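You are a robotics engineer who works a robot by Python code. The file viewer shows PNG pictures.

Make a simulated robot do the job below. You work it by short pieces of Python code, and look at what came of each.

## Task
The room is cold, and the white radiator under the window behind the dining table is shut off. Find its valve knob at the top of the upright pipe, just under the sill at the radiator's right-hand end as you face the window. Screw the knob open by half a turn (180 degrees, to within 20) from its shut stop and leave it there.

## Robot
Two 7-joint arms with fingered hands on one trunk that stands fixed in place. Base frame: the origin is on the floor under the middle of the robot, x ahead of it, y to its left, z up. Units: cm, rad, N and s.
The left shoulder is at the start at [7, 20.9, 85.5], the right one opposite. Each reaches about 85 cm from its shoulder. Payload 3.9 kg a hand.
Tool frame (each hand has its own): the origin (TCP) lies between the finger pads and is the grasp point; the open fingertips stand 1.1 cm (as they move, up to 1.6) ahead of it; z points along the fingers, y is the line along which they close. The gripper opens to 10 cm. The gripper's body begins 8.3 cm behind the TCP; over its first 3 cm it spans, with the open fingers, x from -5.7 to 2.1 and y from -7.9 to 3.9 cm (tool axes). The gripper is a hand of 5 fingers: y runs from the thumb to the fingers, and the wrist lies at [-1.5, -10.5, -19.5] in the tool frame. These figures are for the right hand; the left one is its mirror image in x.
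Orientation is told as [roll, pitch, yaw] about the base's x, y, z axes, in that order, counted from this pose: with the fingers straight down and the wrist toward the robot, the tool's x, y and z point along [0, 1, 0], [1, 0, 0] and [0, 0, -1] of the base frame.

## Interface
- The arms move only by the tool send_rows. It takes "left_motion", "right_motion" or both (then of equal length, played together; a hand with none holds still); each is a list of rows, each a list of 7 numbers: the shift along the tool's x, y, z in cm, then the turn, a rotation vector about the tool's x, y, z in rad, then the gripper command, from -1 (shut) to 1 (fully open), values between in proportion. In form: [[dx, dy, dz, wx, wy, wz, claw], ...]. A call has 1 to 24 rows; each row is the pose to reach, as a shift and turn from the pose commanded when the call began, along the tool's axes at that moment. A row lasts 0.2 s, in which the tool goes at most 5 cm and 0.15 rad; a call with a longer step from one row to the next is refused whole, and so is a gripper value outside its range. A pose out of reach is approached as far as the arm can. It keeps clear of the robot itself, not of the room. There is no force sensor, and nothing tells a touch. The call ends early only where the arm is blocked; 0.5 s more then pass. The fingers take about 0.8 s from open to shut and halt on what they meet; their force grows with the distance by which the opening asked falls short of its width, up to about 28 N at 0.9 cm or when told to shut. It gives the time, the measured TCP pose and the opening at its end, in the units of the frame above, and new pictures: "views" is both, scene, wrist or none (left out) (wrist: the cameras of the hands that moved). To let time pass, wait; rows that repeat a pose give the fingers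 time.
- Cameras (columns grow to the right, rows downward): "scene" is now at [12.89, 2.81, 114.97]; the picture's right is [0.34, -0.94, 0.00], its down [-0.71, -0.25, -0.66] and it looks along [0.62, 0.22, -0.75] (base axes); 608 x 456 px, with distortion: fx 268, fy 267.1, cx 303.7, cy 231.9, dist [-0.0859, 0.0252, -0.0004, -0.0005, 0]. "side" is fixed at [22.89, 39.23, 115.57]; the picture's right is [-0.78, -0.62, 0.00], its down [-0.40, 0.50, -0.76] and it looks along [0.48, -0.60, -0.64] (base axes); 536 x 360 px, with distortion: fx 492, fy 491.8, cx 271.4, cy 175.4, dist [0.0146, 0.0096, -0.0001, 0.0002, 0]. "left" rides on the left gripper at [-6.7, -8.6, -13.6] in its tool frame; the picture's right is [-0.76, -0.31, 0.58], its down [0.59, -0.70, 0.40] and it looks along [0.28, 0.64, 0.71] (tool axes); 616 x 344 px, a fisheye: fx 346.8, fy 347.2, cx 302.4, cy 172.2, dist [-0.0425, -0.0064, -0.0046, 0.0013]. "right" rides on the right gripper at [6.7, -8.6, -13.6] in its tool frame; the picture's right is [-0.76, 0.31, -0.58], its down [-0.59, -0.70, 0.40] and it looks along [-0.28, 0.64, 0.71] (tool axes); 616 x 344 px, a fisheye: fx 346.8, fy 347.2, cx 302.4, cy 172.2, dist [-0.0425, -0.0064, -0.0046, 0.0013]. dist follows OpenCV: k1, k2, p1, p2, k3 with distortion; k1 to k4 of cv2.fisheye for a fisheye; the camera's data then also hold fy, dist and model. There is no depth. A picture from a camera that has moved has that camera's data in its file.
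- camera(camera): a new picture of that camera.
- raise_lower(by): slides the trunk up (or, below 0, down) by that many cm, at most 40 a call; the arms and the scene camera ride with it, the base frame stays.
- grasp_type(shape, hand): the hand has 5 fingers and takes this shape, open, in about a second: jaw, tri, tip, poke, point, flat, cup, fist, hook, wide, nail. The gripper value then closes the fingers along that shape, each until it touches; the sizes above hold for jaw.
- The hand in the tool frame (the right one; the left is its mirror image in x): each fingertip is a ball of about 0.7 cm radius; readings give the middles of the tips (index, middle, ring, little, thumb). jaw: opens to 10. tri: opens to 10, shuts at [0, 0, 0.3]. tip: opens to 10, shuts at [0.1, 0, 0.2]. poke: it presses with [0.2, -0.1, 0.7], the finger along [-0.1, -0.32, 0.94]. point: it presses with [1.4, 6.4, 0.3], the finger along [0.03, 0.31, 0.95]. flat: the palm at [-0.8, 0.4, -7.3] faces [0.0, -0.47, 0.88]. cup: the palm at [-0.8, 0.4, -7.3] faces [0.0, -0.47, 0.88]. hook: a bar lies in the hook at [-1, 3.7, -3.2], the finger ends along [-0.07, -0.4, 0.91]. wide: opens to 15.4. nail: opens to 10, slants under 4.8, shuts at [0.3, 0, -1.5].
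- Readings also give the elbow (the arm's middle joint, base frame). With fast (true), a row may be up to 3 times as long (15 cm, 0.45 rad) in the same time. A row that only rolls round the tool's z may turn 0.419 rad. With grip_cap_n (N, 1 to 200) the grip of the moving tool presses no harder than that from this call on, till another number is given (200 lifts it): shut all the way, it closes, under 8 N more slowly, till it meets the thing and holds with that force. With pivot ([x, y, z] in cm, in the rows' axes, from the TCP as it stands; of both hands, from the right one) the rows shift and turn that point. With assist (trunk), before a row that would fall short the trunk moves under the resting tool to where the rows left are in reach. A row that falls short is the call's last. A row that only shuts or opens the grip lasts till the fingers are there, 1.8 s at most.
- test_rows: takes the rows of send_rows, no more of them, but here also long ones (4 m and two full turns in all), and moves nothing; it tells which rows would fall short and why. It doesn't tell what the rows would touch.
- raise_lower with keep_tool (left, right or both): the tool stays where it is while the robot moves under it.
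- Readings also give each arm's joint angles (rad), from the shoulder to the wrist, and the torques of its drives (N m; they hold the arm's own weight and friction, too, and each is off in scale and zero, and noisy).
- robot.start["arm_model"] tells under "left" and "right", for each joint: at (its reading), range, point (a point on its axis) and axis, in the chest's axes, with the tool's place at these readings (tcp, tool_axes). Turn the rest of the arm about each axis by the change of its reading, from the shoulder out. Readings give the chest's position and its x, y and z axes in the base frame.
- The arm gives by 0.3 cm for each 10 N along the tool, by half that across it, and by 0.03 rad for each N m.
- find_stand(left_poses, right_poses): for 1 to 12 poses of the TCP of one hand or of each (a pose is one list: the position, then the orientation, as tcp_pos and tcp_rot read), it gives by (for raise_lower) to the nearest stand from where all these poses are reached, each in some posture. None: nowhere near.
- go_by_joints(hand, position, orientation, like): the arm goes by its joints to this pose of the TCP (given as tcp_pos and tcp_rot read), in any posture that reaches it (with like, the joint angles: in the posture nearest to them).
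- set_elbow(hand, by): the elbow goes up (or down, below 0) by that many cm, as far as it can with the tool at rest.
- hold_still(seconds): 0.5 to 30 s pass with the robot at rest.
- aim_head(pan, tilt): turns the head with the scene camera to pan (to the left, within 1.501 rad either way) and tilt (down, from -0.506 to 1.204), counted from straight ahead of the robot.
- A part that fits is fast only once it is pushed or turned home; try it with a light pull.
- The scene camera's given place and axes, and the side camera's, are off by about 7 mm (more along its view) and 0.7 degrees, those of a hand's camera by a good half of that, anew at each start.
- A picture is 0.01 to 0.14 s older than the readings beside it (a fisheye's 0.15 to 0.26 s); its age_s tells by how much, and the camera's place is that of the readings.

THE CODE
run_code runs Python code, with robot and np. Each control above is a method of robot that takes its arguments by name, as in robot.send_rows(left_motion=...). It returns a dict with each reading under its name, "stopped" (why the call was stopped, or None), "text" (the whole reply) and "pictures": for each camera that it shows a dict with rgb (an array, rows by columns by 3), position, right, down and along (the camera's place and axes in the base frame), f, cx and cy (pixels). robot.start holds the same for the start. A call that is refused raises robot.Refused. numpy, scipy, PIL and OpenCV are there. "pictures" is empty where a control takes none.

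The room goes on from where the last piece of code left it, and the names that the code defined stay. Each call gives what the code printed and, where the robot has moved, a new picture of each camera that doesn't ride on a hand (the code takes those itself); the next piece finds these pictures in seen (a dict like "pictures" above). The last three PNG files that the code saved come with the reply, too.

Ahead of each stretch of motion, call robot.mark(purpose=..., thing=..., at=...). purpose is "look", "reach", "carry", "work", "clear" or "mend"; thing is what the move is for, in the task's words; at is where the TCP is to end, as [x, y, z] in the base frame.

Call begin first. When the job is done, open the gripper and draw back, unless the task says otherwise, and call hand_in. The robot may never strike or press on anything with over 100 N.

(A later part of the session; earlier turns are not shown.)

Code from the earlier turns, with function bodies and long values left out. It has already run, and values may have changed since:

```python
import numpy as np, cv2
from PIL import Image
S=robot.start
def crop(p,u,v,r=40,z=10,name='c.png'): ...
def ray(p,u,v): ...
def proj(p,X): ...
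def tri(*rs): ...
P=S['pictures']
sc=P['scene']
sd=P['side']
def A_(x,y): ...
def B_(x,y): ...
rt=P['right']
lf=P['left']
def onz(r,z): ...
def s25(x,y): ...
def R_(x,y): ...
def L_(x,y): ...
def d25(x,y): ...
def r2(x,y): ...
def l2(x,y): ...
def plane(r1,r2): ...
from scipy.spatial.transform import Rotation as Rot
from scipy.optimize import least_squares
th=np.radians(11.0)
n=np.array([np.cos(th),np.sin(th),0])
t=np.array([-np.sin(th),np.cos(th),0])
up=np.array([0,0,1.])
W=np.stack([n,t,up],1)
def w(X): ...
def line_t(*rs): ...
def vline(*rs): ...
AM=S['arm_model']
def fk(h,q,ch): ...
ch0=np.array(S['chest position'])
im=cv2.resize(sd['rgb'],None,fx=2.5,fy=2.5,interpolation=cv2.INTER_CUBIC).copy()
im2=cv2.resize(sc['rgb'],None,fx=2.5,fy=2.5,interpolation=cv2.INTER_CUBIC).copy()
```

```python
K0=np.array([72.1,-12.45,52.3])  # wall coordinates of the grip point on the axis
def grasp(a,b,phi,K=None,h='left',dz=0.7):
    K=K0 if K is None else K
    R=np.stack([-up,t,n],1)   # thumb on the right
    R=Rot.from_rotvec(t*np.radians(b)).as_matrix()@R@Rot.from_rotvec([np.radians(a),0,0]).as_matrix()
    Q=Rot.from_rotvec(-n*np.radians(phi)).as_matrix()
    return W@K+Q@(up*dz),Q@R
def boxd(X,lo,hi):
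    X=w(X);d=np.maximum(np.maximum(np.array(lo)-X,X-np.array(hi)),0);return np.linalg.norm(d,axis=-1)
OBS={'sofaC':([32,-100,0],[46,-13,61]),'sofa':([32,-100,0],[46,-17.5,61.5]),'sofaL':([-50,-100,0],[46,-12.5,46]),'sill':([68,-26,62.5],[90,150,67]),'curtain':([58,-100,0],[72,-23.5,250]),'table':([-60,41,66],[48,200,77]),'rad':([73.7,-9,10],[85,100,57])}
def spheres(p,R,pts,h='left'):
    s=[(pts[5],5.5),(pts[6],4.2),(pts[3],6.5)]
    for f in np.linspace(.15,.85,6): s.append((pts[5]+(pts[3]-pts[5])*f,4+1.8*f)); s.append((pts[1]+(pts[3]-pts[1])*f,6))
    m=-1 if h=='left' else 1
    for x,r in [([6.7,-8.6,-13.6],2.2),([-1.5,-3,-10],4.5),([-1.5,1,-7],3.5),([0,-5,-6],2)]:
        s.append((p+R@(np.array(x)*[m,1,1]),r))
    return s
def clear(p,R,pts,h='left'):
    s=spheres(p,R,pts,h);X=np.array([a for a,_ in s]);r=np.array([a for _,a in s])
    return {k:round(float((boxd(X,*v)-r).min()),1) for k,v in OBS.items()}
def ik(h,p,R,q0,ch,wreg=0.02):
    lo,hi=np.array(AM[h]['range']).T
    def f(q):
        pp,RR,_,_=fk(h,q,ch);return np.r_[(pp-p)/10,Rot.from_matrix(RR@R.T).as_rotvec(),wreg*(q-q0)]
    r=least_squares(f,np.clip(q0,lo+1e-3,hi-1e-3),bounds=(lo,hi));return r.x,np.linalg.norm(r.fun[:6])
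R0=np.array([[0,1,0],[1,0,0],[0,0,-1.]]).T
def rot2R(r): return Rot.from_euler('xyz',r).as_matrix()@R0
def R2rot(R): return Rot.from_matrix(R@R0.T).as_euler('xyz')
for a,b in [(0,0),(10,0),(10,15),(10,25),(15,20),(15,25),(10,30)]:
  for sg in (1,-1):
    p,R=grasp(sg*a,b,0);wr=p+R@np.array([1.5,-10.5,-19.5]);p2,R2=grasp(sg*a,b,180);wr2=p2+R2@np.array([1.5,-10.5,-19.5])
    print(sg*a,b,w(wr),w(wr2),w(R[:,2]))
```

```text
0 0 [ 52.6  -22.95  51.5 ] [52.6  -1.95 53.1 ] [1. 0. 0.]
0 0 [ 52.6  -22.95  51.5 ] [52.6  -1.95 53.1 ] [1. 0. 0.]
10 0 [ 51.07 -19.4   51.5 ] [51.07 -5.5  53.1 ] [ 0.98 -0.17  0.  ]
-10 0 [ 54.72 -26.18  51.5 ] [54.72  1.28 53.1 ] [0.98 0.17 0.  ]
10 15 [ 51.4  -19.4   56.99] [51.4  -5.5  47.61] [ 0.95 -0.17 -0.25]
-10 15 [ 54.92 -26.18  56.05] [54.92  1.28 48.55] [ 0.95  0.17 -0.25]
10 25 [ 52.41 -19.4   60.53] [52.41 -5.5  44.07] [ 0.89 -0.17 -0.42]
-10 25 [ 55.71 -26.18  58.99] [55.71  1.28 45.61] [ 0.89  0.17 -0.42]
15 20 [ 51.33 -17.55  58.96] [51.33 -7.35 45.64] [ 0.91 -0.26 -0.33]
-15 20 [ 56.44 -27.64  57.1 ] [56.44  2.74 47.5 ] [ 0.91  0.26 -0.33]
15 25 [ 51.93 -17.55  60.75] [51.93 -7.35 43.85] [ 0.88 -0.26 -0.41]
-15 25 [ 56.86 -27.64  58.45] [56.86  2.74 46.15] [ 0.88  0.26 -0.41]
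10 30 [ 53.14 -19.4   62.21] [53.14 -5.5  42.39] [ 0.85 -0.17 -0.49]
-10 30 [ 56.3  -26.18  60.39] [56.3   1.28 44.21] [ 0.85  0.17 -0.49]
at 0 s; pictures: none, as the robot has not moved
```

```python
def slerp_path(p0,Ra,p1,Rb,N):
    rv=Rot.from_matrix(Ra.T@Rb).as_rotvec()
    return [(p0+(p1-p0)*f,Ra@Rot.from_rotvec(rv*f).as_matrix()) for f in np.arange(1,N+1)/N]
qL=np.array(S['left_joint angles']);pL=np.array(S['left_tcp_pos']);RL=rot2R(S['left_tcp_rot'])
def sim(a,b,dh,verbose=False):
    ch=ch0+[0,0,dh];q=qL.copy()
    p,R=grasp(a,b,0)
    path=slerp_path(pL+[0,0,dh],RL,p-8*n,R,14)+[(p-4*n,R)]+[grasp(a,b,f) for f in range(0,191,10)]
    worst={};em=0;Q=[]
    for i,(pp,RR) in enumerate(path):
        q,e=ik('left',pp,RR,q,ch,0.01);Q.append(q);em=max(em,e)
        p_,R_2,pts,_=fk('left',q,ch);c=clear(p_,R_2,pts)
        for k in c: worst[k]=min(worst.get(k,99),c[k])
        if verbose: print(i,q,round(e,3),w(pts[3]).round(0),w(pts[5]).round(0),c)
    return worst,round(em,3),np.abs(np.diff(Q,axis=0)).max().round(2)
for a,b in [(10,15),(10,25),(15,25),(12,30),(10,35)]:
    for dh in (-10,-15):
        print(a,b,dh,sim(a,b,dh))
sim(12,28,-13,True)
```

```text
10 15 -10 ({'sofaC': -5.5, 'sofa': -5.5, 'sofaL': 4.0, 'sill': 4.1, 'curtain': 2.3, 'table': 10.4, 'rad': 5.0}, np.float64(0.219), np.float64(0.81))
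10 15 -15 ({'sofaC': -5.5, 'sofa': -5.5, 'sofaL': 3.1, 'sill': 4.1, 'curtain': 2.3, 'table': 9.4, 'rad': 5.0}, np.float64(0.135), np.float64(0.55))
10 25 -10 ({'sofaC': -5.5, 'sofa': -5.5, 'sofaL': 3.2, 'sill': 3.3, 'curtain': 1.4, 'table': 8.7, 'rad': 4.8}, np.float64(0.36), np.float64(0.4))
10 25 -15 ({'sofaC': -5.5, 'sofa': -5.5, 'sofaL': 2.4, 'sill': 3.3, 'curtain': 1.4, 'table': 7.7, 'rad': 4.8}, np.float64(0.275), np.float64(0.7))
15 25 -10 ({'sofaC': -5.5, 'sofa': -5.5, 'sofaL': 1.4, 'sill': 3.8, 'curtain': 3.0, 'table': 10.6, 'rad': 4.6}, np.float64(0.36), np.float64(0.49))
15 25 -15 ({'sofaC': -5.5, 'sofa': -5.5, 'sofaL': 0.9, 'sill': 3.8, 'curtain': 3.0, 'table': 9.3, 'rad': 4.6}, np.float64(0.273), np.float64(0.78))
12 30 -10 ({'sofaC': -4.2, 'sofa': -4.7, 'sofaL': 1.6, 'sill': 3.0, 'curtain': 1.5, 'table': 8.1, 'rad': 4.6}, np.float64(0.431), np.float64(0.41))
12 30 -15 ({'sofaC': -4.2, 'sofa': -4.7, 'sofaL': 1.2, 'sill': 3.0, 'curtain': 1.5, 'table': 7.2, 'rad': 4.6}, np.float64(0.345), np.float64(0.3))
10 35 -10 ({'sofaC': -2.7, 'sofa': -3.2, 'sofaL': 3.9, 'sill': 2.1, 'curtain': 0.2, 'table': 6.7, 'rad': 4.5}, np.float64(0.001), np.float64(0.53))
10 35 -15 ({'sofaC': -2.7, 'sofa': -3.2, 'sofaL': 0.5, 'sill': 2.1, 'curtain': 0.2, 'table': 5.9, 'rad': 4.5}, np.float64(0.412), np.float64(0.83))
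0 [ 2.93  0.05 -0.08  2.43 -0.18  0.24  0.1 ] 0.0 [ 20.  19. 100.] [38. 16. 72.] {'sofaC': 19.1, 'sofa': 23.4, 'sofaL': 26.6, 'sill': 14.3, 'curtain': 33.8, 'table': 15.9, 'rad': 20.0}
1 [ 2.89 -0.01 -0.03  2.43 -0.08  0.33  0.16] 0.0 [ 21.  17. 100.] [38. 15. 71.] {'sofaC': 17.3, 'sofa': 21.5, 'sofaL': 24.9, 'sill': 13.7, 'curtain': 31.6, 'table': 16.2, 'rad': 19.4}
2 [ 2.86 -0.08  0.03  2.41  0.03  0.41  0.22] 0.0 [21. 15. 99.] [38. 13. 70.] {'sofaC': 15.4, 'sofa': 19.6, 'sofaL': 22.9, 'sill': 13.2, 'curtain': 29.4, 'table': 16.6, 'rad': 18.8}
3 [ 2.82 -0.15  0.08  2.39  0.15  0.49  0.28] 0.0 [22. 12. 99.] [38. 10. 69.] {'sofaC': 13.6, 'sofa': 17.7, 'sofaL': 20.9, 'sill': 12.7, 'curtain': 27.2, 'table': 16.9, 'rad': 18.3}
4 [ 2.79 -0.22  0.14  2.35  0.29  0.55  0.33] 0.0 [22. 10. 98.] [38.  8. 68.] {'sofaC': 11.7, 'sofa': 15.8, 'sofaL': 18.9, 'sill': 12.3, 'curtain': 25.0, 'table': 17.2, 'rad': 17.8}
5 [ 2.76 -0.29  0.19  2.31  0.44  0.59  0.37] 0.0 [22.  8. 97.] [38.  6. 67.] {'sofaC': 9.9, 'sofa': 13.9, 'sofaL': 17.0, 'sill': 12.0, 'curtain': 22.8, 'table': 17.6, 'rad': 17.3}
6 [ 2.72 -0.36  0.24  2.25  0.61  0.63  0.39] 0.0 [22.  6. 96.] [39.  3. 66.] {'sofaC': 8.2, 'sofa': 12.0, 'sofaL': 15.3, 'sill': 11.7, 'curtain': 20.5, 'table': 17.9, 'rad': 16.8}
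7 [ 2.68 -0.4   0.28  2.17  0.79  0.69  0.37] 0.0 [23.  5. 95.] [39.  0. 66.] {'sofaC': 6.6, 'sofa': 10.2, 'sofaL': 13.8, 'sill': 11.3, 'curtain': 18.3, 'table': 18.1, 'rad': 16.3}
8 [ 2.62 -0.4   0.33  2.08  0.93  0.79  0.31] 0.0 [24.  4. 94.] [40. -3. 65.] {'sofaC': 5.3, 'sofa': 8.6, 'sofaL': 12.6, 'sill': 11.1, 'curtain': 16.0, 'table': 18.1, 'rad': 15.8}
9 [ 2.55 -0.4   0.37  1.98  1.03  0.91  0.26] 0.0 [25.  4. 93.] [40. -6. 64.] {'sofaC': 2.3, 'sofa': 6.5, 'sofaL': 11.8, 'sill': 10.8, 'curtain': 13.7, 'table': 18.2, 'rad': 15.3}
10 [ 2.47 -0.4   0.41  1.86  1.1   1.03  0.23] 0.0 [27.  3. 91.] [41. -9. 63.] {'sofaC': -0.8, 'sofa': 3.3, 'sofaL': 10.3, 'sill': 10.5, 'curtain': 11.5, 'table': 18.3, 'rad': 14.7}
11 [ 2.37 -0.4   0.44  1.73  1.14  1.16  0.2 ] 0.0 [28.  3. 89.] [ 42. -12.  63.] {'sofaC': -3.7, 'sofa': -0.0, 'sofaL': 9.3, 'sill': 10.2, 'curtain': 9.2, 'table': 18.3, 'rad': 14.1}
12 [ 2.27 -0.4   0.47  1.57  1.14  1.3   0.17] 0.0 [30.  3. 87.] [ 43. -15.  62.] {'sofaC': -4.4, 'sofa': -3.3, 'sofaL': 8.7, 'sill': 9.8, 'curtain': 6.9, 'table': 18.4, 'rad': 13.4}
13 [ 2.15 -0.4   0.51  1.4   1.1   1.45  0.13] 0.0 [31.  2. 85.] [ 45. -19.  62.] {'sofaC': -4.8, 'sofa': -5.3, 'sofaL': 8.9, 'sill': 9.5, 'curtain': 4.6, 'table': 18.4, 'rad': 12.7}
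14 [ 2.06 -0.38  0.46  1.23  1.1   1.41  0.04] 0.0 [33.  3. 82.] [ 49. -19.  62.] {'sofaC': -2.8, 'sofa': -2.9, 'sofaL': 10.4, 'sill': 6.6, 'curtain': 3.3, 'table': 18.4, 'rad': 8.7}
15 [ 1.95 -0.37  0.42  1.03  1.11  1.37 -0.06] 0.0 [34.  3. 80.] [ 53. -19.  62.] {'sofaC': 0.8, 'sofa': 0.9, 'sofaL': 11.5, 'sill': 3.8, 'curtain': 1.7, 'table': 18.3, 'rad': 4.7}
16 [ 1.99 -0.29  0.49  1.13  1.08  1.28  0.12] 0.0 [35.  5. 81.] [ 53. -17.  63.] {'sofaC': 1.3, 'sofa': 1.2, 'sofaL': 12.4, 'sill': 3.7, 'curtain': 3.0, 'table': 18.0, 'rad': 4.7}
17 [ 2.01 -0.2   0.55  1.22  1.04  1.18  0.31] 0.0 [35.  7. 82.] [ 53. -15.  63.] {'sofaC': 1.5, 'sofa': 1.8, 'sofaL': 13.0, 'sill': 3.6, 'curtain': 4.5, 'table': 17.7, 'rad': 4.7}
18 [ 2.02 -0.11  0.6   1.29  0.97  1.09  0.5 ] 0.0 [36.  9. 83.] [ 53. -13.  64.] {'sofaC': 1.6, 'sofa': 2.7, 'sofaL': 13.2, 'sill': 3.4, 'curtain': 6.1, 'table': 17.4, 'rad': 4.7}
19 [ 2.02 -0.02  0.64  1.36  0.88  1.    0.69] 0.0 [37. 12. 83.] [ 53. -11.  63.] {'sofaC': 1.8, 'sofa': 3.8, 'sofaL': 13.2, 'sill': 3.2, 'curtain': 7.9, 'table': 17.0, 'rad': 4.7}
20 [2.   0.07 0.68 1.42 0.76 0.93 0.89] 0.0 [38. 14. 82.] [53. -9. 63.] {'sofaC': 2.4, 'sofa': 5.2, 'sofaL': 13.1, 'sill': 3.3, 'curtain': 9.3, 'table': 16.7, 'rad': 4.7}
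21 [1.96 0.17 0.74 1.47 0.61 0.87 1.09] 0.0 [38. 17. 81.] [53. -7. 62.] {'sofaC': 3.2, 'sofa': 6.6, 'sofaL': 12.9, 'sill': 3.5, 'curtain': 9.8, 'table': 16.3, 'rad': 4.7}
22 [1.9  0.26 0.81 1.5  0.43 0.82 1.29] 0.0 [39. 19. 80.] [53. -6. 61.] {'sofaC': 4.3, 'sofa': 8.0, 'sofaL': 12.5, 'sill': 3.8, 'curtain': 10.3, 'table': 15.5, 'rad': 4.7}
23 [1.81 0.36 0.89 1.52 0.23 0.78 1.47] 0.0 [39. 22. 77.] [53. -4. 60.] {'sofaC': 5.4, 'sofa': 9.3, 'sofaL': 12.1, 'sill': 4.3, 'curtain': 10.4, 'table': 12.9, 'rad': 4.7}
24 [1.7  0.44 1.   1.53 0.03 0.75 1.65] 0.0 [39. 24. 74.] [53. -3. 59.] {'sofaC': 6.4, 'sofa': 10.4, 'sofaL': 11.5, 'sill': 4.9, 'curtain': 10.0, 'table': 10.8, 'rad': 4.7}
25 [ 1.58  0.5   1.12  1.53 -0.18  0.71  1.84] 0.0 [39. 25. 71.] [53. -2. 57.] {'sofaC': 7.2, 'sofa': 11.2, 'sofaL': 10.9, 'sill': 5.6, 'curtain': 9.6, 'table': 9.2, 'rad': 4.8}
26 [ 1.44  0.54  1.25  1.51 -0.4   0.68  2.04] 0.0 [39. 26. 68.] [53. -2. 55.] {'sofaC': 7.7, 'sofa': 11.8, 'sofaL': 10.1, 'sill': 6.4, 'curtain': 9.1, 'table': 8.2, 'rad': 4.9}
27 [ 1.31  0.55  1.37  1.48 -0.65  0.66  2.28] 0.0 [38. 27. 65.] [53. -1. 53.] {'sofaC': 8.0, 'sofa': 12.1, 'sofaL': 9.3, 'sill': 7.2, 'curtain': 8.5, 'table': 7.8, 'rad': 5.0}
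28 [ 1.2   0.54  1.47  1.43 -0.9   0.66  2.54] 0.0 [37. 26. 63.] [53. -1. 51.] {'sofaC': 8.0, 'sofa': 12.0, 'sofaL': 8.5, 'sill': 8.1, 'curtain': 7.9, 'table': 8.4, 'rad': 5.2}
29 [ 1.13  0.51  1.52  1.38 -1.15  0.71  2.82] 0.0 [37. 26. 61.] [53. -2. 49.] {'sofaC': 7.6, 'sofa': 11.7, 'sofaL': 7.6, 'sill': 9.1, 'curtain': 7.3, 'table': 9.6, 'rad': 5.5}
30 [ 0.87  0.44  1.85  1.31 -1.45  0.63  3.  ] 0.002 [34. 24. 56.] [53. -2. 47.] {'sofaC': 7.0, 'sofa': 11.0, 'sofaL': 6.7, 'sill': 10.0, 'curtain': 6.7, 'table': 12.9, 'rad': 5.7}
31 [ 0.67  0.31  2.16  1.3  -1.57  0.54  3.  ] 0.085 [31. 22. 51.] [52. -4. 47.] {'sofaC': 5.1, 'sofa': 9.1, 'sofaL': 4.8, 'sill': 9.7, 'curtain': 5.9, 'table': 14.9, 'rad': 6.1}
32 [ 0.61  0.23  2.26  1.3  -1.57  0.56  3.  ] 0.175 [29. 20. 50.] [51. -6. 48.] {'sofaC': 3.4, 'sofa': 7.3, 'sofaL': 3.1, 'sill': 9.0, 'curtain': 5.2, 'table': 15.7, 'rad': 6.5}
33 [ 0.53  0.13  2.4   1.31 -1.57  0.53  3.  ] 0.264 [27. 18. 49.] [51. -7. 48.] {'sofaC': 2.0, 'sofa': 5.9, 'sofaL': 2.0, 'sill': 8.1, 'curtain': 4.8, 'table': 16.1, 'rad': 6.8}
34 [ 0.45  0.01  2.57  1.34 -1.55  0.43  3.  ] 0.351 [25. 15. 48.] [50. -8. 50.] {'sofaC': 1.3, 'sofa': 5.2, 'sofaL': 1.8, 'sill': 7.0, 'curtain': 4.6, 'table': 16.5, 'rad': 7.0}
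at 0 s; pictures: none, as the robot has not moved
```

```python
OBS={'sofa':([32,-100,0],[46,-17.5,61.5]),'seat':([-50,-100,0],[46,-16,46]),'sill':([68,-26,62.5],[90,150,67]),'curtain':([60,-100,0],[72,-23.5,250]),'table':([-60,41,66],[48,200,77]),'rad':([73.7,-9,10],[85,100,57])}
def Rv(a,x): return Rot.from_rotvec(np.asarray(a)/np.linalg.norm(a)*x).as_matrix()
def wrap(x): return (x+np.pi)%(2*np.pi)-np.pi
def sub1(k,u,v):
    u=u-k*(k@u);v=v-k*(k@v);return np.arctan2(k@np.cross(u,v),u@v)
def sub2(k1,k2,u,v):
    c=k1@k2;al=(c*(k2@u)-k1@v)/(c*c-1);be=(c*(k1@v)-k2@u)/(c*c-1);cr=np.cross(k1,k2)
    g=(u@u-al*al-be*be-2*al*be*c)/(cr@cr)
    if g<0: return []
    return [(sub1(k1,z,v),sub1(k2,u,z)) for z in (al*k1+be*k2+s*np.sqrt(g)*cr for s in(1,-1))]
def three(ks,R):
    out=[]
    for a,b in sub2(ks[0],ks[1],ks[2],R@ks[2]):
        M=(Rv(ks[0],a)@Rv(ks[1],b)).T@R;x=np.cross(ks[2],ks[1]);out.append(np.array([a,b,sub1(ks[2],x,M@x)]))
    return out
def aik(h,p,R,ch,sw):
    m=AM[h];pts=np.array(m['point']);ax=np.array(m['axis']);ax=ax/np.linalg.norm(ax,axis=1)[:,None];at=np.array(m['at']);T=np.array(m['tool_axes']).T
    lo,hi=np.array(m['range']).T
    Wp=p-ch+R@T.T@(pts[5]-np.array(m['tcp']));Sh=pts[1];E=pts[3];k=ax[3];d=np.linalg.norm(Wp-Sh)
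    u=pts[5]-E;v=Sh-E;up_=u-k*(k@u);vp=v-k*(k@v);d2=d*d-(k@(u-v))**2
    c=(up_@up_+vp@vp-d2)/(2*np.linalg.norm(up_)*np.linalg.norm(vp))
    if abs(c)>1: return []
    res=[]
    for s in(1,-1):
        d4=wrap(sub1(k,u,v)+s*np.arccos(c))
        if not lo[3]<wrap(at[3]+d4)<hi[3]: continue
        w0=E+Rv(k,d4)@u-Sh;w0/=np.linalg.norm(w0);e0=E-Sh;e0=e0-w0*(w0@e0);e0/=np.linalg.norm(e0)
        w1=(Wp-Sh)/d;e1=up-w1*(w1@up);e1/=np.linalg.norm(e1);e1=Rv(w1,-sw if h=='left' else sw)@e1
        Rs=np.stack([w1,e1,np.cross(w1,e1)],1)@np.stack([w0,e0,np.cross(w0,e0)],1).T
        for a in three(ax[:3],Rs):
            for b in three(ax[4:],(Rs@Rv(k,d4)).T@R@T.T):
                q=wrap(at+np.r_[a,d4,b])
                if (q[:4]>lo[:4]).all() and (q[:4]<hi[:4]).all(): res.append(q)
    return res
def table(a,b,dh,phis,h='left',sws=(0,30,60,90,120,150)):
    ch=ch0+[0,0,dh]
    print('a,b,dh',a,b,dh)
    for f in phis:
        p,R=grasp(a,b,f);row='%4d '%f
        for sw in sws:
            qs=sorted(aik(h,p,R,ch,np.radians(sw)),key=lambda q:-q[5])
            if not qs: row+='| none '.ljust(42);continue
            _,_,pts,_=fk(h,qs[0],ch);c=clear(p,R,pts,h);k=min(c,key=c.get)
            row+='| %s%4.1f '%(k[:2],c[k])+' '.join('(%4.1f %4.1f %4.1f)'%tuple(q[4:]) for q in qs[:2])
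        print(row)
table(12,28,-13,range(0,181,20),sws=(0,40,80,120))
table(5,0,-13,range(60,301,20),sws=(0,40,80,120))
```

```text
a,b,dh 12 28 -13
   0 | none                                    | so 1.1 ( 0.6  1.6 -0.2) (-1.5 -1.6 -2.4)| so 1.1 (-0.1  1.9 -0.6) (-2.0 -1.9 -2.5)| so 1.0 (-0.8  2.0 -0.9) (-2.6 -2.0 -2.7)
  20 | none                                    | so 1.8 ( 0.8  1.4  0.2) (-1.6 -1.4 -2.2)| so 1.8 ( 0.1  1.7 -0.2) (-2.0 -1.7 -2.3)| so 1.8 (-0.6  1.9 -0.6) (-2.5 -1.9 -2.5)
  40 | si 3.2 ( 1.4  0.6  0.9) (-1.5 -0.6 -1.9)| si 3.2 ( 0.8  1.1  0.6) (-1.8 -1.1 -1.9)| si 3.2 ( 0.2  1.5  0.2) (-2.1 -1.5 -2.1)| si 3.2 (-0.3  1.7 -0.3) (-2.5 -1.7 -2.4)
  60 | si 3.5 ( 0.9  0.4  1.8) (-2.1 -0.4 -1.2)| si 3.5 ( 0.6  0.8  1.1) (-2.1 -0.8 -1.6)| si 3.5 ( 0.3  1.2  0.6) (-2.2 -1.2 -1.9)| si 3.5 (-0.2  1.4  0.1) (-2.5 -1.4 -2.3)
  80 | si 4.3 ( 0.1  0.5  2.7) (-2.8 -0.5 -0.2)| si 4.3 ( 0.3  0.7  1.8) (-2.5 -0.7 -1.0)| si 4.3 ( 0.2  0.9  1.1) (-2.5 -0.9 -1.6)| si 4.3 (-0.1  1.1  0.5) (-2.6 -1.1 -2.1)
 100 | ra 4.8 (-0.3  0.8 -3.1) (-3.1 -0.8  0.4)| ra 4.8 (-0.3  0.7  2.4) (-3.0 -0.7 -0.3)| ra 4.8 (-0.2  0.7  1.7) (-2.9 -0.7 -1.1)| ra 4.8 (-0.1  0.8  0.9) (-2.8 -0.8 -1.8)
 120 | ra 5.0 (-0.5  1.1 -2.9) (-3.1 -1.1  0.9)| ra 5.0 (-0.7  0.9  2.9) ( 3.0 -0.9  0.3)| ra 5.0 (-0.7  0.7  2.4) ( 2.8 -0.7 -0.4)| ra 5.0 (-0.4  0.5  1.6) ( 3.0 -0.5 -1.3)
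 140 | ra 5.5 (-0.6  1.4 -2.7) (-3.0 -1.4  1.2)| ra 5.5 (-0.9  1.2 -3.1) ( 2.9 -1.2  0.7)| ra 5.5 (-1.1  0.9  2.9) ( 2.5 -0.9  0.2)| ra 5.5 (-1.2  0.5  2.6) ( 2.2 -0.5 -0.3)
 160 | ra 5.7 (-0.6  1.6 -2.5) (-2.8 -1.6  1.6)| ra 5.7 (-1.0  1.4 -2.8) ( 3.0 -1.4  1.1)| ra 5.7 (-1.4  1.1 -3.0) ( 2.4 -1.1  0.7)| ra 5.7 (-1.7  0.7 -3.0) ( 1.8 -0.7  0.5)
 180 | cu 5.1 (-0.5  1.8 -2.4) (-2.5 -1.8  1.9)| cu 5.1 (-1.0  1.7 -2.6) ( 3.1 -1.7  1.5)| cu 5.1 (-1.5  1.4 -2.8) ( 2.4 -1.4  1.2)| cu 5.1 (-1.9  1.0 -2.7) ( 1.7 -1.0  1.0)
a,b,dh 5 0 -13
  60 | none                                    | so 0.3 ( 0.6  1.4  1.1) (-1.7 -1.4 -1.3)| so 0.3 (-0.0  1.7  0.7) (-2.1 -1.7 -1.4)| so 0.3 (-0.7  1.8  0.3) (-2.7 -1.8 -1.7)
  80 | none                                    | so 0.9 ( 0.7  1.2  1.5) (-1.8 -1.2 -1.0)| so 0.9 ( 0.1  1.5  1.1) (-2.2 -1.5 -1.2)| so 0.9 (-0.5  1.6  0.6) (-2.6 -1.6 -1.5)
 100 | so 2.7 ( 1.0  0.6  2.4) (-1.8 -0.6 -0.4)| so 2.7 ( 0.6  1.0  1.9) (-2.0 -1.0 -0.7)| so 2.7 ( 0.1  1.3  1.5) (-2.3 -1.3 -1.0)| so 2.7 (-0.3  1.4  1.0) (-2.6 -1.4 -1.3)
 120 | so 5.0 ( 0.5  0.6 -3.1) (-2.4 -0.6  0.3)| so 5.0 ( 0.3  0.8  2.5) (-2.4 -0.8 -0.2)| so 5.0 ( 0.1  1.1  1.9) (-2.5 -1.1 -0.7)| so 5.0 (-0.2  1.2  1.4) (-2.7 -1.2 -1.1)
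 140 | si 5.8 (-0.0  0.7 -2.5) (-2.8 -0.7  1.0)| si 5.8 (-0.0  0.8  3.1) (-2.7 -0.8  0.4)| si 5.8 (-0.1  0.9  2.4) (-2.8 -0.9 -0.3)| si 5.8 (-0.2  0.9  1.8) (-2.9 -0.9 -0.9)
 160 | cu 5.8 (-0.3  1.0 -2.1) (-2.9 -1.0  1.5)| cu 5.8 (-0.4  0.9 -2.7) (-3.0 -0.9  0.9)| cu 5.8 (-0.5  0.8  3.0) ( 3.1 -0.8  0.3)| cu 5.8 (-0.4  0.7  2.3) ( 3.1 -0.7 -0.5)
 180 | cu 5.9 (-0.4  1.2 -1.9) (-2.9 -1.2  1.9)| cu 5.9 (-0.7  1.1 -2.3) ( 3.1 -1.1  1.4)| cu 5.9 (-0.8  0.9 -2.8) ( 2.8 -0.9  0.8)| cu 5.9 (-0.8  0.6  3.0) ( 2.6 -0.6  0.2)
 200 | si 5.8 (-0.5  1.5 -1.7) (-2.7 -1.5  2.3)| si 5.8 (-0.8  1.4 -2.1) ( 3.1 -1.4  1.8)| si 5.8 (-1.1  1.1 -2.4) ( 2.6 -1.1  1.4)| si 5.8 (-1.3  0.7 -2.6) ( 2.2 -0.7  0.9)
 220 | si 5.5 (-0.4  1.7 -1.5) (-2.5 -1.7  2.7)| si 5.5 (-0.9  1.6 -1.9) (-3.1 -1.6  2.2)| si 5.5 (-1.3  1.3 -2.1) ( 2.6 -1.3  1.8)| si 5.5 (-1.6  0.9 -2.1) ( 2.0 -0.9  1.5)
 240 | se 4.9 (-0.3  1.9 -1.3) (-2.3 -1.9  3.0)| se 4.9 (-0.9  1.8 -1.7) (-2.9 -1.8  2.6)| se 4.9 (-1.4  1.6 -1.8) ( 2.7 -1.6  2.2)| se 4.9 (-1.8  1.2 -1.8) ( 2.0 -1.2  2.0)
 260 | none                                    | se 2.7 (-0.9  2.0 -1.4) (-2.7 -2.0  3.0)| se 2.7 (-1.4  1.8 -1.6) ( 2.9 -1.8  2.6)| se 2.7 (-1.8  1.4 -1.6) ( 2.1 -1.4  2.4)
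 280 | none                                    | se 0.9 (-0.7  2.1 -1.2) (-2.5 -2.1 -2.9)| se 0.9 (-1.3  1.9 -1.4) ( 3.1 -1.9  3.0)| se 0.9 (-1.8  1.6 -1.4) ( 2.3 -1.6  2.8)
 300 | none                                    | cu 0.2 (-0.5  2.1 -0.9) (-2.3 -2.1 -2.7)| cu 0.2 (-1.2  2.0 -1.1) (-3.0 -2.0 -2.9)| cu 0.2 (-1.7  1.8 -1.1) ( 2.5 -1.8  3.1)
at 0 s; pictures: none, as the robot has not moved
```

```python
import time
def grasp2(a,b,phi,h='left',K=None,dz=0.0):
    return grasp(a,b,phi,K,h,dz)
def grid(h,a,b,dh,phis,sws):
    ch=ch0+[0,0,dh];lo,hi=np.array(AM[h]['range']).T
    Q=np.full((len(phis),len(sws),2,7),np.nan);C=np.full((len(phis),len(sws)),-9.)
    for i,f in enumerate(phis):
        p,R=grasp2(a,b,f,h)
        for j,sw in enumerate(sws):
            qs=sorted(aik(h,p,R,ch,np.radians(sw)),key=lambda q:-q[5])
            if len(qs)<2: continue
            Q[i,j,0]=qs[0];Q[i,j,1]=qs[-1]
            _,_,pts,_=fk(h,qs[0],ch);C[i,j]=min(clear(p,R,pts,h).values())
    M=np.minimum(Q-lo,hi-Q).min(-1);M[np.isnan(M)]=-9
    return Q,C,M
def dp(Q,C,M,mreq=0.12):
    best=[]
    for br in(0,1):
        sc_=np.where(M[:,:,br]>mreq,C,-9);V=sc_[0].copy();bk=[]
        for i in range(1,len(C)):
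            ok=np.abs(Q[i,:,br][:,None]-Q[i-1,:,br][None]).max(-1)<0.9
            T=np.where(ok,V[None],-9);bk.append(T.argmax(1));V=np.minimum(T.max(1),sc_[i])
        j=V.argmax();path=[j]
        for b_ in bk[::-1]: j=b_[j];path.append(j)
        best.append((float(V.max()),path[::-1]))
    return best
phis=list(range(0,181,20));sws=list(range(-30,181,15))
t0=time.time();RES={}
for h in('left','right'):
  for a,b in [(5,25),(15,25),(5,35),(15,35),(20,40)]:
    for dh in(-8,-16):
        r=dp(*grid(h,a,b,dh,phis,sws));RES[h,a,b,dh]=r
        print(h,a,b,dh,[(v,[sws[j] for j in pth] if v>-9 else '') for v,pth in r])
  print(time.time()-t0)
```

```text
left 5 25 -8 [(-9.0, ''), (-9.0, '')]
left 5 25 -16 [(-9.0, ''), (-9.0, '')]
left 15 25 -8 [(-9.0, ''), (-9.0, '')]
left 15 25 -16 [(-9.0, ''), (-9.0, '')]
left 5 35 -8 [(-9.0, ''), (-9.0, '')]
left 5 35 -16 [(-9.0, ''), (-9.0, '')]
left 15 35 -8 [(-9.0, ''), (-9.0, '')]
left 15 35 -16 [(-9.0, ''), (-9.0, '')]
left 20 40 -8 [(-9.0, ''), (-9.0, '')]
left 20 40 -16 [(-9.0, ''), (-9.0, '')]
2.740511655807495
right 5 25 -8 [(-9.0, ''), (-9.0, '')]
right 5 25 -16 [(-4.6, [75, 45, 30, 60, 105, 150, 150, 135, 135, 135]), (-4.9, [75, 45, 15, 15, 30, 30, 45, 60, 60, 60])]
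right 15 25 -8 [(-9.0, ''), (-9.0, '')]
right 15 25 -16 [(-5.1, [75, 60, 30, 45, 90, 135, 135, 135, 135, 150]), (-5.4, [60, 30, 15, 15, 30, 30, 45, 45, 45, 30])]
right 5 35 -8 [(-9.0, ''), (-9.0, '')]
right 5 35 -16 [(-9.0, ''), (-9.0, '')]
right 15 35 -8 [(-9.0, ''), (-9.0, '')]
right 15 35 -16 [(-4.0, [45, 15, 15, 30, 45, 75, 105, 75, 105, 135]), (-9.0, '')]
right 20 40 -8 [(-9.0, ''), (-9.0, '')]
right 20 40 -16 [(-9.0, ''), (-9.0, '')]
5.137308835983276
at 0 s; pictures: none, as the robot has not moved
```

```python
sws=list(range(-30,166,15))
def best(h,phis,ABs,dhs,mreq=0.15):
    out=[]
    for a,b in ABs:
        for dh in dhs:
            Q,C,M=grid(h,a,b,dh,phis,sws)
            for br,(v,pth) in enumerate(dp(Q,C,M,mreq)):
                if v>0: out.append((v,a,b,dh,br,[sws[j] for j in pth],Q[0,pth[0],br].round(1),Q[-1,pth[-1],br].round(1)))
    out.sort(key=lambda x:-x[0]);return out
for h in('left','right'):
    print(h,'stroke 1: 180->270')
    for o in best(h,[180,202,225,247,270],[(a,b) for a in(0,10) for b in(-25,-15,0)],(-5,-10,-16))[:8]: print('  ',o)
    print(h,'stroke 2: 90->180')
    for o in best(h,[90,112,135,157,180],[(a,b) for a in(0,10) for b in(0,15,30)],(-5,-10,-16))[:12]: print('  ',o)
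```

```text
left stroke 1: 180->270
   (3.5, 0, -15, -10, 0, [0, 0, 0, 15, 15], array([ 2. , -0.2,  0.1,  1.5, -0.5,  0.9, -1.5]), array([ 1.4, -0.2,  0.2,  0.8, -0.7,  2. , -0.9]))
   (3.5, 0, -15, -16, 0, [0, 0, 0, 15, 15], array([ 2.2, -0.2,  0.2,  1.6, -0.5,  0.9, -1.5]), array([ 1.6, -0.2,  0.2,  1.1, -0.7,  2.1, -1. ]))
   (3.2, 10, -15, -5, 0, [15, 15, 15, 15, 15], array([ 1.9, -0.2,  0.3,  1.4, -0.2,  0.9, -1.9]), array([ 1.4, -0.2,  0.2,  0.8, -0.6,  1.8, -0.8]))
   (3.2, 10, -15, -10, 0, [15, 15, 15, 15, 15], array([ 2. , -0.1,  0.3,  1.5, -0.2,  0.9, -2. ]), array([ 1.6, -0.2,  0.2,  1.1, -0.6,  1.9, -0.9]))
   (3.2, 10, -15, -16, 0, [15, 15, 15, 15, 15], array([ 2.2, -0.1,  0.4,  1.5, -0.1,  0.8, -2. ]), array([ 1.8, -0.2,  0.3,  1.3, -0.6,  1.9, -0.9]))
   (2.4, 0, 0, -10, 0, [15, 15, 15, 15, 45], array([ 1.9, -0.1,  0.3,  1.4, -0.7,  1.2, -2. ]), array([ 1.2, -0.2,  0.6,  0.6, -0.9,  2. , -1.3]))
   (2.4, 0, 0, -10, 1, [75, 60, 75, 75, 120], array([ 1.4,  0.5,  1.2,  1.4,  2.6, -0.8,  1. ]), array([ 0.9, -0. ,  1.8,  0.6,  2.1, -1.6,  2.8]))
   (2.4, 0, 0, -16, 0, [0, 15, 15, 15, 30], array([ 2.1, -0.2,  0.1,  1.5, -0.5,  1.2, -1.8]), array([ 1.5, -0.2,  0.4,  0.9, -0.7,  2.1, -1.3]))
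left stroke 2: 90->180
   (2.1, 0, 0, -16, 0, [15, 15, 45, 90, 135], array([ 2.1, -0.2,  0.5,  1.3,  1.2,  0.8,  1.7]), array([ 0.7,  0.4,  2.3,  1.5, -0.4,  0.4,  2.5]))
   (0.7, 10, 0, -16, 0, [30, 15, 45, 90, 120], array([ 2. , -0.1,  0.6,  1.3,  0.7,  1.1,  1.8]), array([ 0.9,  0.4,  2. ,  1.5, -0.7,  0.8,  2.8]))
right stroke 1: 180->270
right stroke 2: 90->180
   (0.1, 10, 0, -10, 0, [15, 30, 30, 30, 30], array([ 2. , -0.2,  0.4,  1.4,  0.3,  0.7,  2.4]), array([ 1.6, -0.2,  0.5,  1.1,  0. ,  1.6,  0.4]))
   (0.1, 10, 0, -10, 1, [15, 30, 30, 30, 30], array([ 2. , -0.2,  0.4,  1.4, -2.5, -0.7, -0.4]), array([ 1.6, -0.2,  0.5,  1.1, -2.2, -1.6, -1.8]))
at 0 s; pictures: none, as the robot has not moved
```

```python
sws=list(range(-10,171,15))
for e in(280,295,310):
    print('stroke 1: 180 ->',e)
    for o in best('left',list(np.linspace(180,e,6)),[(a,b) for a in(-8,0,8) for b in(-30,-20,-10)],(-12,-18))[:4]: print('  ',o)
for s in(100,115,130,145):
    print('stroke 2:',s,'-> 185')
    o_=best('left',list(np.linspace(s,185,5)),[(a,b) for a in(-10,0,10) for b in(-10,0,12,25)],(-12,-18))
    for o in [o for o in o_ if o[6][6]<0 and o[4]==0][:4]+[o for o in o_ if o[6][6]>0 and o[4]==0][:3]+[o for o in o_ if o[4]==1][:3]: print('  ',o)
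```

```text
stroke 1: 180 -> 280
   (3.8, 8, -10, -12, 0, [5, 5, 5, 20, 20, 20], array([ 2.1, -0.2,  0.2,  1.5, -0.3,  1. , -1.8]), array([ 1.5, -0.2,  0.3,  1. , -0.5,  2. , -0.9]))
   (3.8, 8, -10, -18, 0, [5, 5, 5, 5, 20, 20], array([ 2.2, -0.2,  0.3,  1.6, -0.2,  0.9, -1.8]), array([ 1.7, -0.2,  0.4,  1.2, -0.5,  2. , -0.9]))
   (3.7, 0, -10, -12, 0, [5, 5, 5, 5, 20, 35], array([ 2.1, -0.2,  0.2,  1.5, -0.5,  1. , -1.7]), array([ 1.3, -0.2,  0.5,  0.7, -0.9,  2.1, -1. ]))
   (3.7, 0, -10, -18, 0, [5, 5, 5, 5, 20, 20], array([ 2.2, -0.1,  0.2,  1.6, -0.5,  0.9, -1.6]), array([ 1.6, -0.2,  0.3,  1. , -0.6,  2.1, -1. ]))
stroke 1: 180 -> 295
   (2.8, 8, -20, -12, 0, [5, 5, 5, 5, 20, 20], array([ 2.1, -0.2,  0.2,  1.5, -0.2,  0.7, -1.7]), array([ 1.4, -0.2,  0.3,  0.9, -0.6,  2. , -0.6]))
   (2.8, 8, -20, -18, 0, [5, 5, 5, 5, 5, 20], array([ 2.3, -0.2,  0.3,  1.5, -0.2,  0.6, -1.6]), array([ 1.7, -0.2,  0.3,  1.1, -0.6,  2.1, -0.6]))
   (2.7, 0, -20, -12, 0, [5, 5, 5, 5, 20, 35], array([ 2.1, -0.2,  0.2,  1.5, -0.6,  0.8, -1.4]), array([ 1.2, -0.2,  0.5,  0.5, -0.8,  2. , -0.6]))
   (2.7, 0, -20, -18, 0, [5, 5, 5, 5, 20, 20], array([ 2.3, -0.1,  0.2,  1.6, -0.5,  0.7, -1.4]), array([ 1.5, -0.2,  0.3,  0.9, -0.7,  2.2, -0.7]))
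stroke 1: 180 -> 310
   (2.7, 0, -20, -18, 0, [5, 5, 5, 5, 20, 35], array([ 2.3, -0.1,  0.2,  1.6, -0.5,  0.7, -1.4]), array([ 1.4, -0.2,  0.5,  0.7, -0.7,  2.2, -0.6]))
   (2.7, 8, -20, -12, 0, [5, 5, 5, 5, 20, 35], array([ 2.1, -0.2,  0.2,  1.5, -0.2,  0.7, -1.7]), array([ 1.3, -0.2,  0.5,  0.6, -0.7,  2. , -0.5]))
   (2.7, 8, -20, -18, 0, [5, 5, 5, 5, 20, 35], array([ 2.3, -0.2,  0.3,  1.5, -0.2,  0.6, -1.6]), array([ 1.5, -0.1,  0.5,  1. , -0.7,  2.1, -0.6]))
   (1.1, 0, -10, -18, 0, [5, 5, 5, 20, 20, 50], array([ 2.2, -0.1,  0.2,  1.6, -0.5,  0.9, -1.6]), array([ 1.4, -0.2,  0.7,  0.7, -0.8,  2.2, -0.8]))
stroke 2: 100 -> 185
   (1.9, -10, 25, -12, 0, [5, 5, 5, 5, 5], array([ 2.2, -0.2,  0.2,  1.4, -0.4,  0.1, -2.7]), array([ 1.6, -0.1,  0.1,  1.1, -1. ,  1.7, -2.2]))
   (3.2, 0, 0, -18, 0, [65, 50, 65, 95, 140], array([1.8, 0.2, 1.1, 1.4, 0.5, 1.2, 1.5]), array([ 0.7,  0.3,  2.4,  1.6, -0.4,  0.4,  2.5]))
   (2.4, -10, 0, -18, 0, [20, 20, 50, 95, 125], array([ 2.2, -0.1,  0.5,  1.3,  1.6,  0.6,  1.5]), array([ 0.8,  0.5,  2.2,  1.5, -0.3,  0.2,  2.7]))
   (2.2, -10, -10, -12, 0, [20, 20, 50, 95, 125], array([ 2. , -0.2,  0.5,  1.1,  1.6,  0.8,  1.6]), array([0.8, 0.5, 2.2, 1.4, 0.3, 0.1, 2.3]))
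   (2.2, -10, -10, -18, 1, [20, 20, 50, 95, 125], array([ 2.1, -0.2,  0.5,  1.2, -1. , -0.8, -1.3]), array([ 0.8,  0.5,  2.2,  1.5, -2.6, -0.3, -0.9]))
stroke 2: 115 -> 185
   (4.9, 0, 25, -12, 0, [5, 5, 5, 5, 5], array([ 2.1, -0.2,  0.2,  1.5, -0.5,  0.7, -2.8]), array([ 1.6, -0.2,  0.1,  1.1, -0.8,  1.8, -2.3]))
   (4.9, 0, 25, -18, 0, [5, 5, 5, 5, 5], array([ 2.3, -0.1,  0.2,  1.6, -0.5,  0.6, -2.7]), array([ 1.8, -0.2,  0.1,  1.3, -0.8,  1.7, -2.3]))
   (3.7, -10, 25, -12, 0, [5, 5, 5, 5, 5], array([ 2.1, -0.1,  0.2,  1.5, -0.8,  0.4, -2.4]), array([ 1.6, -0.1,  0.1,  1.1, -1. ,  1.7, -2.2]))
   (3.7, -10, 25, -18, 0, [5, 5, 5, 5, 5], array([ 2.3, -0.1,  0.2,  1.5, -1. ,  0.3, -2.1]), array([ 1.8, -0.1,  0.1,  1.3, -1. ,  1.7, -2.2]))
   (4.0, 0, 0, -18, 0, [5, 35, 65, 95, 140], array([ 2.3, -0.3,  0.3,  1.5,  0.9,  0.4,  2.7]), array([ 0.7,  0.3,  2.4,  1.6, -0.4,  0.4,  2.5]))
   (3.5, 0, -10, -12, 0, [20, 35, 65, 95, 125], array([ 2.1, -0.2,  0.5,  1.3,  1. ,  0.7,  2.3]), array([ 0.8,  0.5,  2.1,  1.5, -0.4,  0.4,  2.8]))
   (3.5, 0, -10, -18, 0, [20, 20, 65, 95, 125], array([ 2.2, -0.1,  0.5,  1.3,  1.2,  0.7,  2.1]), array([ 0.9,  0.5,  2.2,  1.6, -0.1,  0.5,  2.5]))
   (3.7, -10, 25, -12, 1, [5, 5, 20, 35, 35], array([ 2.1, -0.1,  0.2,  1.5,  2.5, -0.4,  1. ]), array([ 1.6,  0.1,  0.5,  1.1,  2.7, -1.5,  1.7]))
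   (3.7, -10, 25, -18, 1, [5, 5, 5, 35, 35], array([ 2.3, -0.1,  0.2,  1.5,  2.3, -0.3,  1.2]), array([ 1.7,  0.2,  0.5,  1.3,  2.7, -1.5,  1.7]))
   (2.2, -10, -10, -18, 1, [5, 20, 50, 95, 125], array([ 2.3, -0.3,  0.3,  1.3, -0.9, -0.4, -1.3]), array([ 0.8,  0.5,  2.2,  1.5, -2.6, -0.3, -0.9]))
stroke 2: 130 -> 185
   (5.4, 0, 12, -12, 0, [5, 5, 5, 5, 5], array([ 2.1, -0.2,  0.2,  1.5, -0.3,  0.7, -2.6]), array([ 1.8, -0.2,  0.1,  1.3, -0.7,  1.6, -2.1]))
   (5.4, 0, 12, -18, 0, [5, 5, 5, 5, 5], array([ 2.3, -0.2,  0.3,  1.6, -0.3,  0.6, -2.6]), array([ 2. , -0.2,  0.2,  1.5, -0.7,  1.5, -2. ]))
   (5.4, 10, 12, -18, 0, [5, 5, 5, 5, 20], array([ 2.2, -0.2,  0.3,  1.6, -0.1,  0.9, -2.8]), array([ 1.9, -0.1,  0.4,  1.4, -0.6,  1.5, -2.3]))
   (5.2, 10, 25, -12, 0, [5, 5, 5, 20, 20], array([ 1.9, -0.2,  0.2,  1.4, -0.5,  1.1, -2.8]), array([ 1.6, -0.2,  0.3,  1.1, -0.8,  1.7, -2.4]))
   (4.3, 10, 0, -18, 0, [35, 65, 80, 110, 140], array([2.1, 0.1, 0.7, 1.5, 0.3, 0.9, 2.8]), array([ 0.7,  0.3,  2.3,  1.5, -0.7,  0.6,  2.6]))
   (3.5, 0, -10, -12, 0, [35, 65, 80, 110, 125], array([2. , 0. , 0.6, 1.4, 0.6, 0.7, 2.6]), array([ 0.8,  0.5,  2.1,  1.5, -0.4,  0.4,  2.8]))
   (3.5, 0, -10, -18, 0, [20, 50, 80, 95, 125], array([ 2.2, -0.1,  0.5,  1.4,  0.9,  0.5,  2.7]), array([ 0.9,  0.5,  2.2,  1.6, -0.1,  0.5,  2.5]))
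   (4.2, -10, 12, -18, 1, [5, 5, 20, 35, 35], array([ 2.3, -0.1,  0.2,  1.5,  2.6, -0.4,  1.3]), array([ 1.9,  0.2,  0.5,  1.4,  2.7, -1.3,  1.7]))
   (4.2, -10, 25, -12, 1, [5, 5, 20, 35, 35], array([ 2.1, -0.1,  0.2,  1.5,  2.6, -0.7,  1.2]), array([ 1.6,  0.1,  0.5,  1.1,  2.7, -1.5,  1.7]))
   (4.2, -10, 25, -18, 1, [5, 5, 20, 35, 35], array([ 2.2, -0.1,  0.2,  1.5,  2.5, -0.7,  1.3]), array([ 1.7,  0.2,  0.5,  1.3,  2.7, -1.5,  1.7]))
stroke 2: 145 -> 185
   (5.5, 0, 12, -12, 0, [5, 5, 5, 5, 5], array([ 2. , -0.2,  0.2,  1.5, -0.5,  1. , -2.4]), array([ 1.8, -0.2,  0.1,  1.3, -0.7,  1.6, -2.1]))
   (5.5, 0, 12, -18, 0, [5, 5, 5, 5, 5], array([ 2.2, -0.2,  0.2,  1.6, -0.5,  0.9, -2.3]), array([ 2. , -0.2,  0.2,  1.5, -0.7,  1.5, -2. ]))
   (5.4, 10, 12, -12, 0, [20, 20, 20, 20, 20], array([ 1.9, -0.1,  0.4,  1.4, -0.4,  1.1, -2.8]), array([ 1.8, -0.1,  0.3,  1.3, -0.6,  1.5, -2.3]))
   (5.4, 10, 12, -18, 0, [5, 5, 5, 20, 20], array([ 2.1, -0.2,  0.2,  1.5, -0.2,  1. , -2.6]), array([ 1.9, -0.1,  0.4,  1.4, -0.6,  1.5, -2.3]))
   (4.9, 10, 0, -18, 0, [65, 80, 95, 110, 140], array([ 1.8,  0.4,  1.1,  1.5, -0.1,  1. ,  2.7]), array([ 0.7,  0.3,  2.3,  1.5, -0.7,  0.6,  2.6]))
   (4.2, 10, -10, -12, 0, [65, 80, 95, 110, 125], array([1.7, 0.3, 1.1, 1.4, 0.1, 1. , 2.6]), array([ 0.8,  0.4,  2.1,  1.5, -0.6,  0.7,  2.8]))
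   (4.2, 10, -10, -18, 0, [50, 65, 80, 95, 125], array([1.9, 0.2, 0.9, 1.5, 0.3, 0.9, 2.8]), array([ 0.9,  0.4,  2.1,  1.6, -0.4,  0.8,  2.6]))
   (5.2, 10, 25, -12, 1, [65, 65, 65, 65, 80], array([ 1.5,  0.4,  1. ,  1.4,  2.7, -1. ,  0.5]), array([ 1.2,  0.2,  1.2,  1.1,  2.5, -1.4,  1.2]))
   (5.2, 10, 25, -18, 1, [80, 80, 80, 80, 80], array([ 1.4,  0.5,  1.3,  1.5,  2.7, -0.8,  0.2]), array([ 1.3,  0.3,  1.2,  1.3,  2.5, -1.3,  1.1]))
   (5.0, 0, 25, -12, 1, [50, 50, 50, 50, 50], array([ 1.7,  0.3,  0.7,  1.4,  2.6, -0.9,  0.7]), array([ 1.5,  0.2,  0.7,  1.1,  2.7, -1.5,  1.5]))
at 0 s; pictures: none, as the robot has not moved
```

```python
KA=np.array([71.5,-12.45,52.3]);KB=np.array([72.2,-12.45,52.3])
A1,B1,A2,B2=5,-17,0,23
def pose6(p,R): return [float(x) for x in np.r_[p,R2rot(R)]]
keys=[grasp(A1,B1,f,KA,dz=.8) for f in(180,215,250,290)]+[grasp(A2,B2,f,KB,dz=.8) for f in(115,150,185)]
r=robot.find_stand(left_poses=[pose6(*k) for k in keys]);print(r['text'])
def rows_from(p0,Ra,poses,g):
    g=np.broadcast_to(g,(len(poses),))
    return [[float(x) for x in np.r_[Ra.T@(p-p0),Rot.from_matrix(Ra.T@R).as_rotvec(),gg]] for (p,R),gg in zip(poses,g)]
# as if the trunk were 13 cm lower: the same poses 13 cm higher
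sh=np.array([0,0,13.])
seq=[(keys[0][0]-8*n,keys[0][1])]+keys[:4]+[grasp(2,2,200,KA-[2,0,0],dz=.8),grasp(A2,B2,115,KA-[2,0,0],dz=.8)]+keys[4:]
r=robot.test_rows(left_motion=rows_from(pL,RL,[(p+sh,R) for p,R in seq],0.));print(r['text']);print(r.keys())
```

```text
by: -40.0
left hand would fall short: row 1 (row 1: the arm would meet the robot's body; short by 21.1 cm and 1.204 rad; another posture of the arm reaches the last pose; with assist the robot looks for a place from which the rows are in reach)
left fingertips at the last pose, as now bent (base frame): [[74.7, -3.9, 64.4], [74.4, -4.0, 66.1], [73.4, -4.2, 67.6], [70.8, -4.2, 68.1], [72.6, 7.2, 64.1]]
dict_keys(['stopped', 'text', 'left hand would fall short', 'left fingertips at the last pose, as now bent (base frame)', 'pictures'])
at 0 s; pictures: scene, side
```

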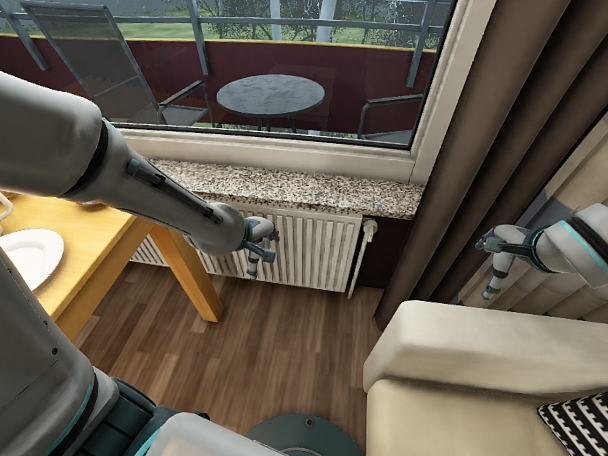

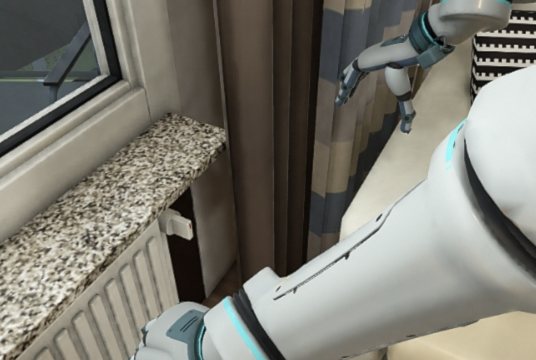

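```python
for k,nm in zip(keys,['1:180','1:215','1:250','1:290','2:115','2:150','2:185']):
    r=robot.find_stand(left_poses=[pose6(*k)]);print(nm,r['text'])
def test(seq,dh,p0=None,Ra=None):
    p0=pL if p0 is None else p0;Ra=RL if Ra is None else Ra
    r=robot.test_rows(left_motion=rows_from(p0,Ra,[(p+[0,0,-dh],R) for p,R in seq],0.));return r['left hand would fall short']
for dh in(-13,-20):
    print(dh,test([(keys[0][0],keys[0][1])],dh))
    print(dh,test([(W@np.array([68,5,53.]),keys[0][1]),keys[0]],dh))
    print(dh,test(slerp_path(pL+[0,0,dh],RL,keys[0][0]-5*n,keys[0][1],16),dh))
```

```text
1:180 by: -10.0
1:215 by: -20.0
1:250 by: -30.0
1:290 by: -40.0
2:115 by: -10.0
2:150 by: -20.0
2:185 by: -30.0
-13 row 1 (row 1: the arm would meet the robot's body; short by 24.2 cm and 1.204 rad; another posture of the arm reaches the last pose; with assist the robot looks for a place from which the rows are in reach)
Traceback (most recent call last):
  File "code13", line 9, in <module>
    print(dh,test([(W@np.array([68,5,53.]),keys[0][1]),keys[0]],dh))
             ~~~~^^^^^^^^^^^^^^^^^^^^^^^^^^^^^^^^^^^^^^^^^^^^^^^^^^
  File "code13", line 6, in test
    r=robot.test_rows(left_motion=rows_from(p0,Ra,[(p+[0,0,-dh],R) for p,R in seq],0.));return r['left hand would fall short']
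                                                                                               ~^^^^^^^^^^^^^^^^^^^^^^^^^^^^^^
KeyError: 'left hand would fall short'
at 0 s; pictures: scene, side
```

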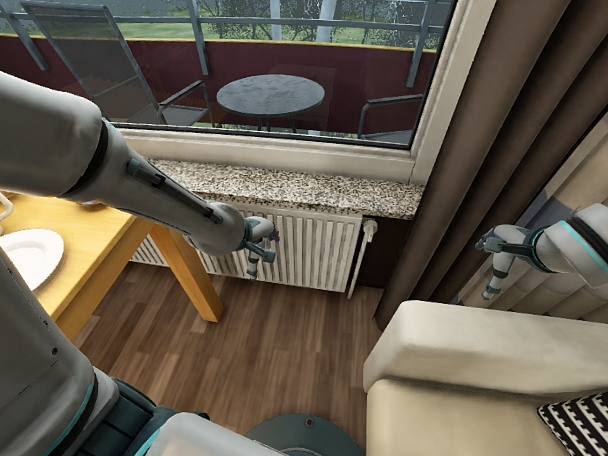

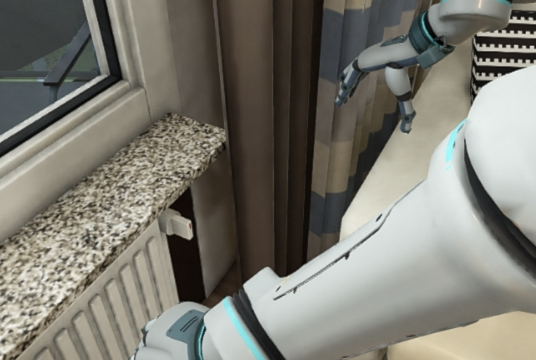

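```python
def test(seq,dh=0,p0=None,Ra=None):
    p0=pL if p0 is None else p0;Ra=RL if Ra is None else Ra
    r=robot.test_rows(left_motion=rows_from(p0,Ra,[(p+[0,0,-dh],R) for p,R in seq],0.));return r['text'].split('\nleft fingertips')[0]
via=(W@np.array([62,5,54.]),keys[0][1])
for dh in(-13,-17,-21):
    seq=[via,(keys[0][0]-6*n,keys[0][1])]+keys[:4]+[grasp(3,-4,230,KA-[2,0,0],dz=.8),grasp(2,10,170,KA-[2,0,0],dz=.8),grasp(A2,B2,115,KA-[2,0,0],dz=.8)]+keys[4:]
    print(dh,test(seq,dh))
```

```text
-13 every row is in reach
-17 every row is in reach
-21 every row is in reach
at 0 s; pictures: scene, side
```

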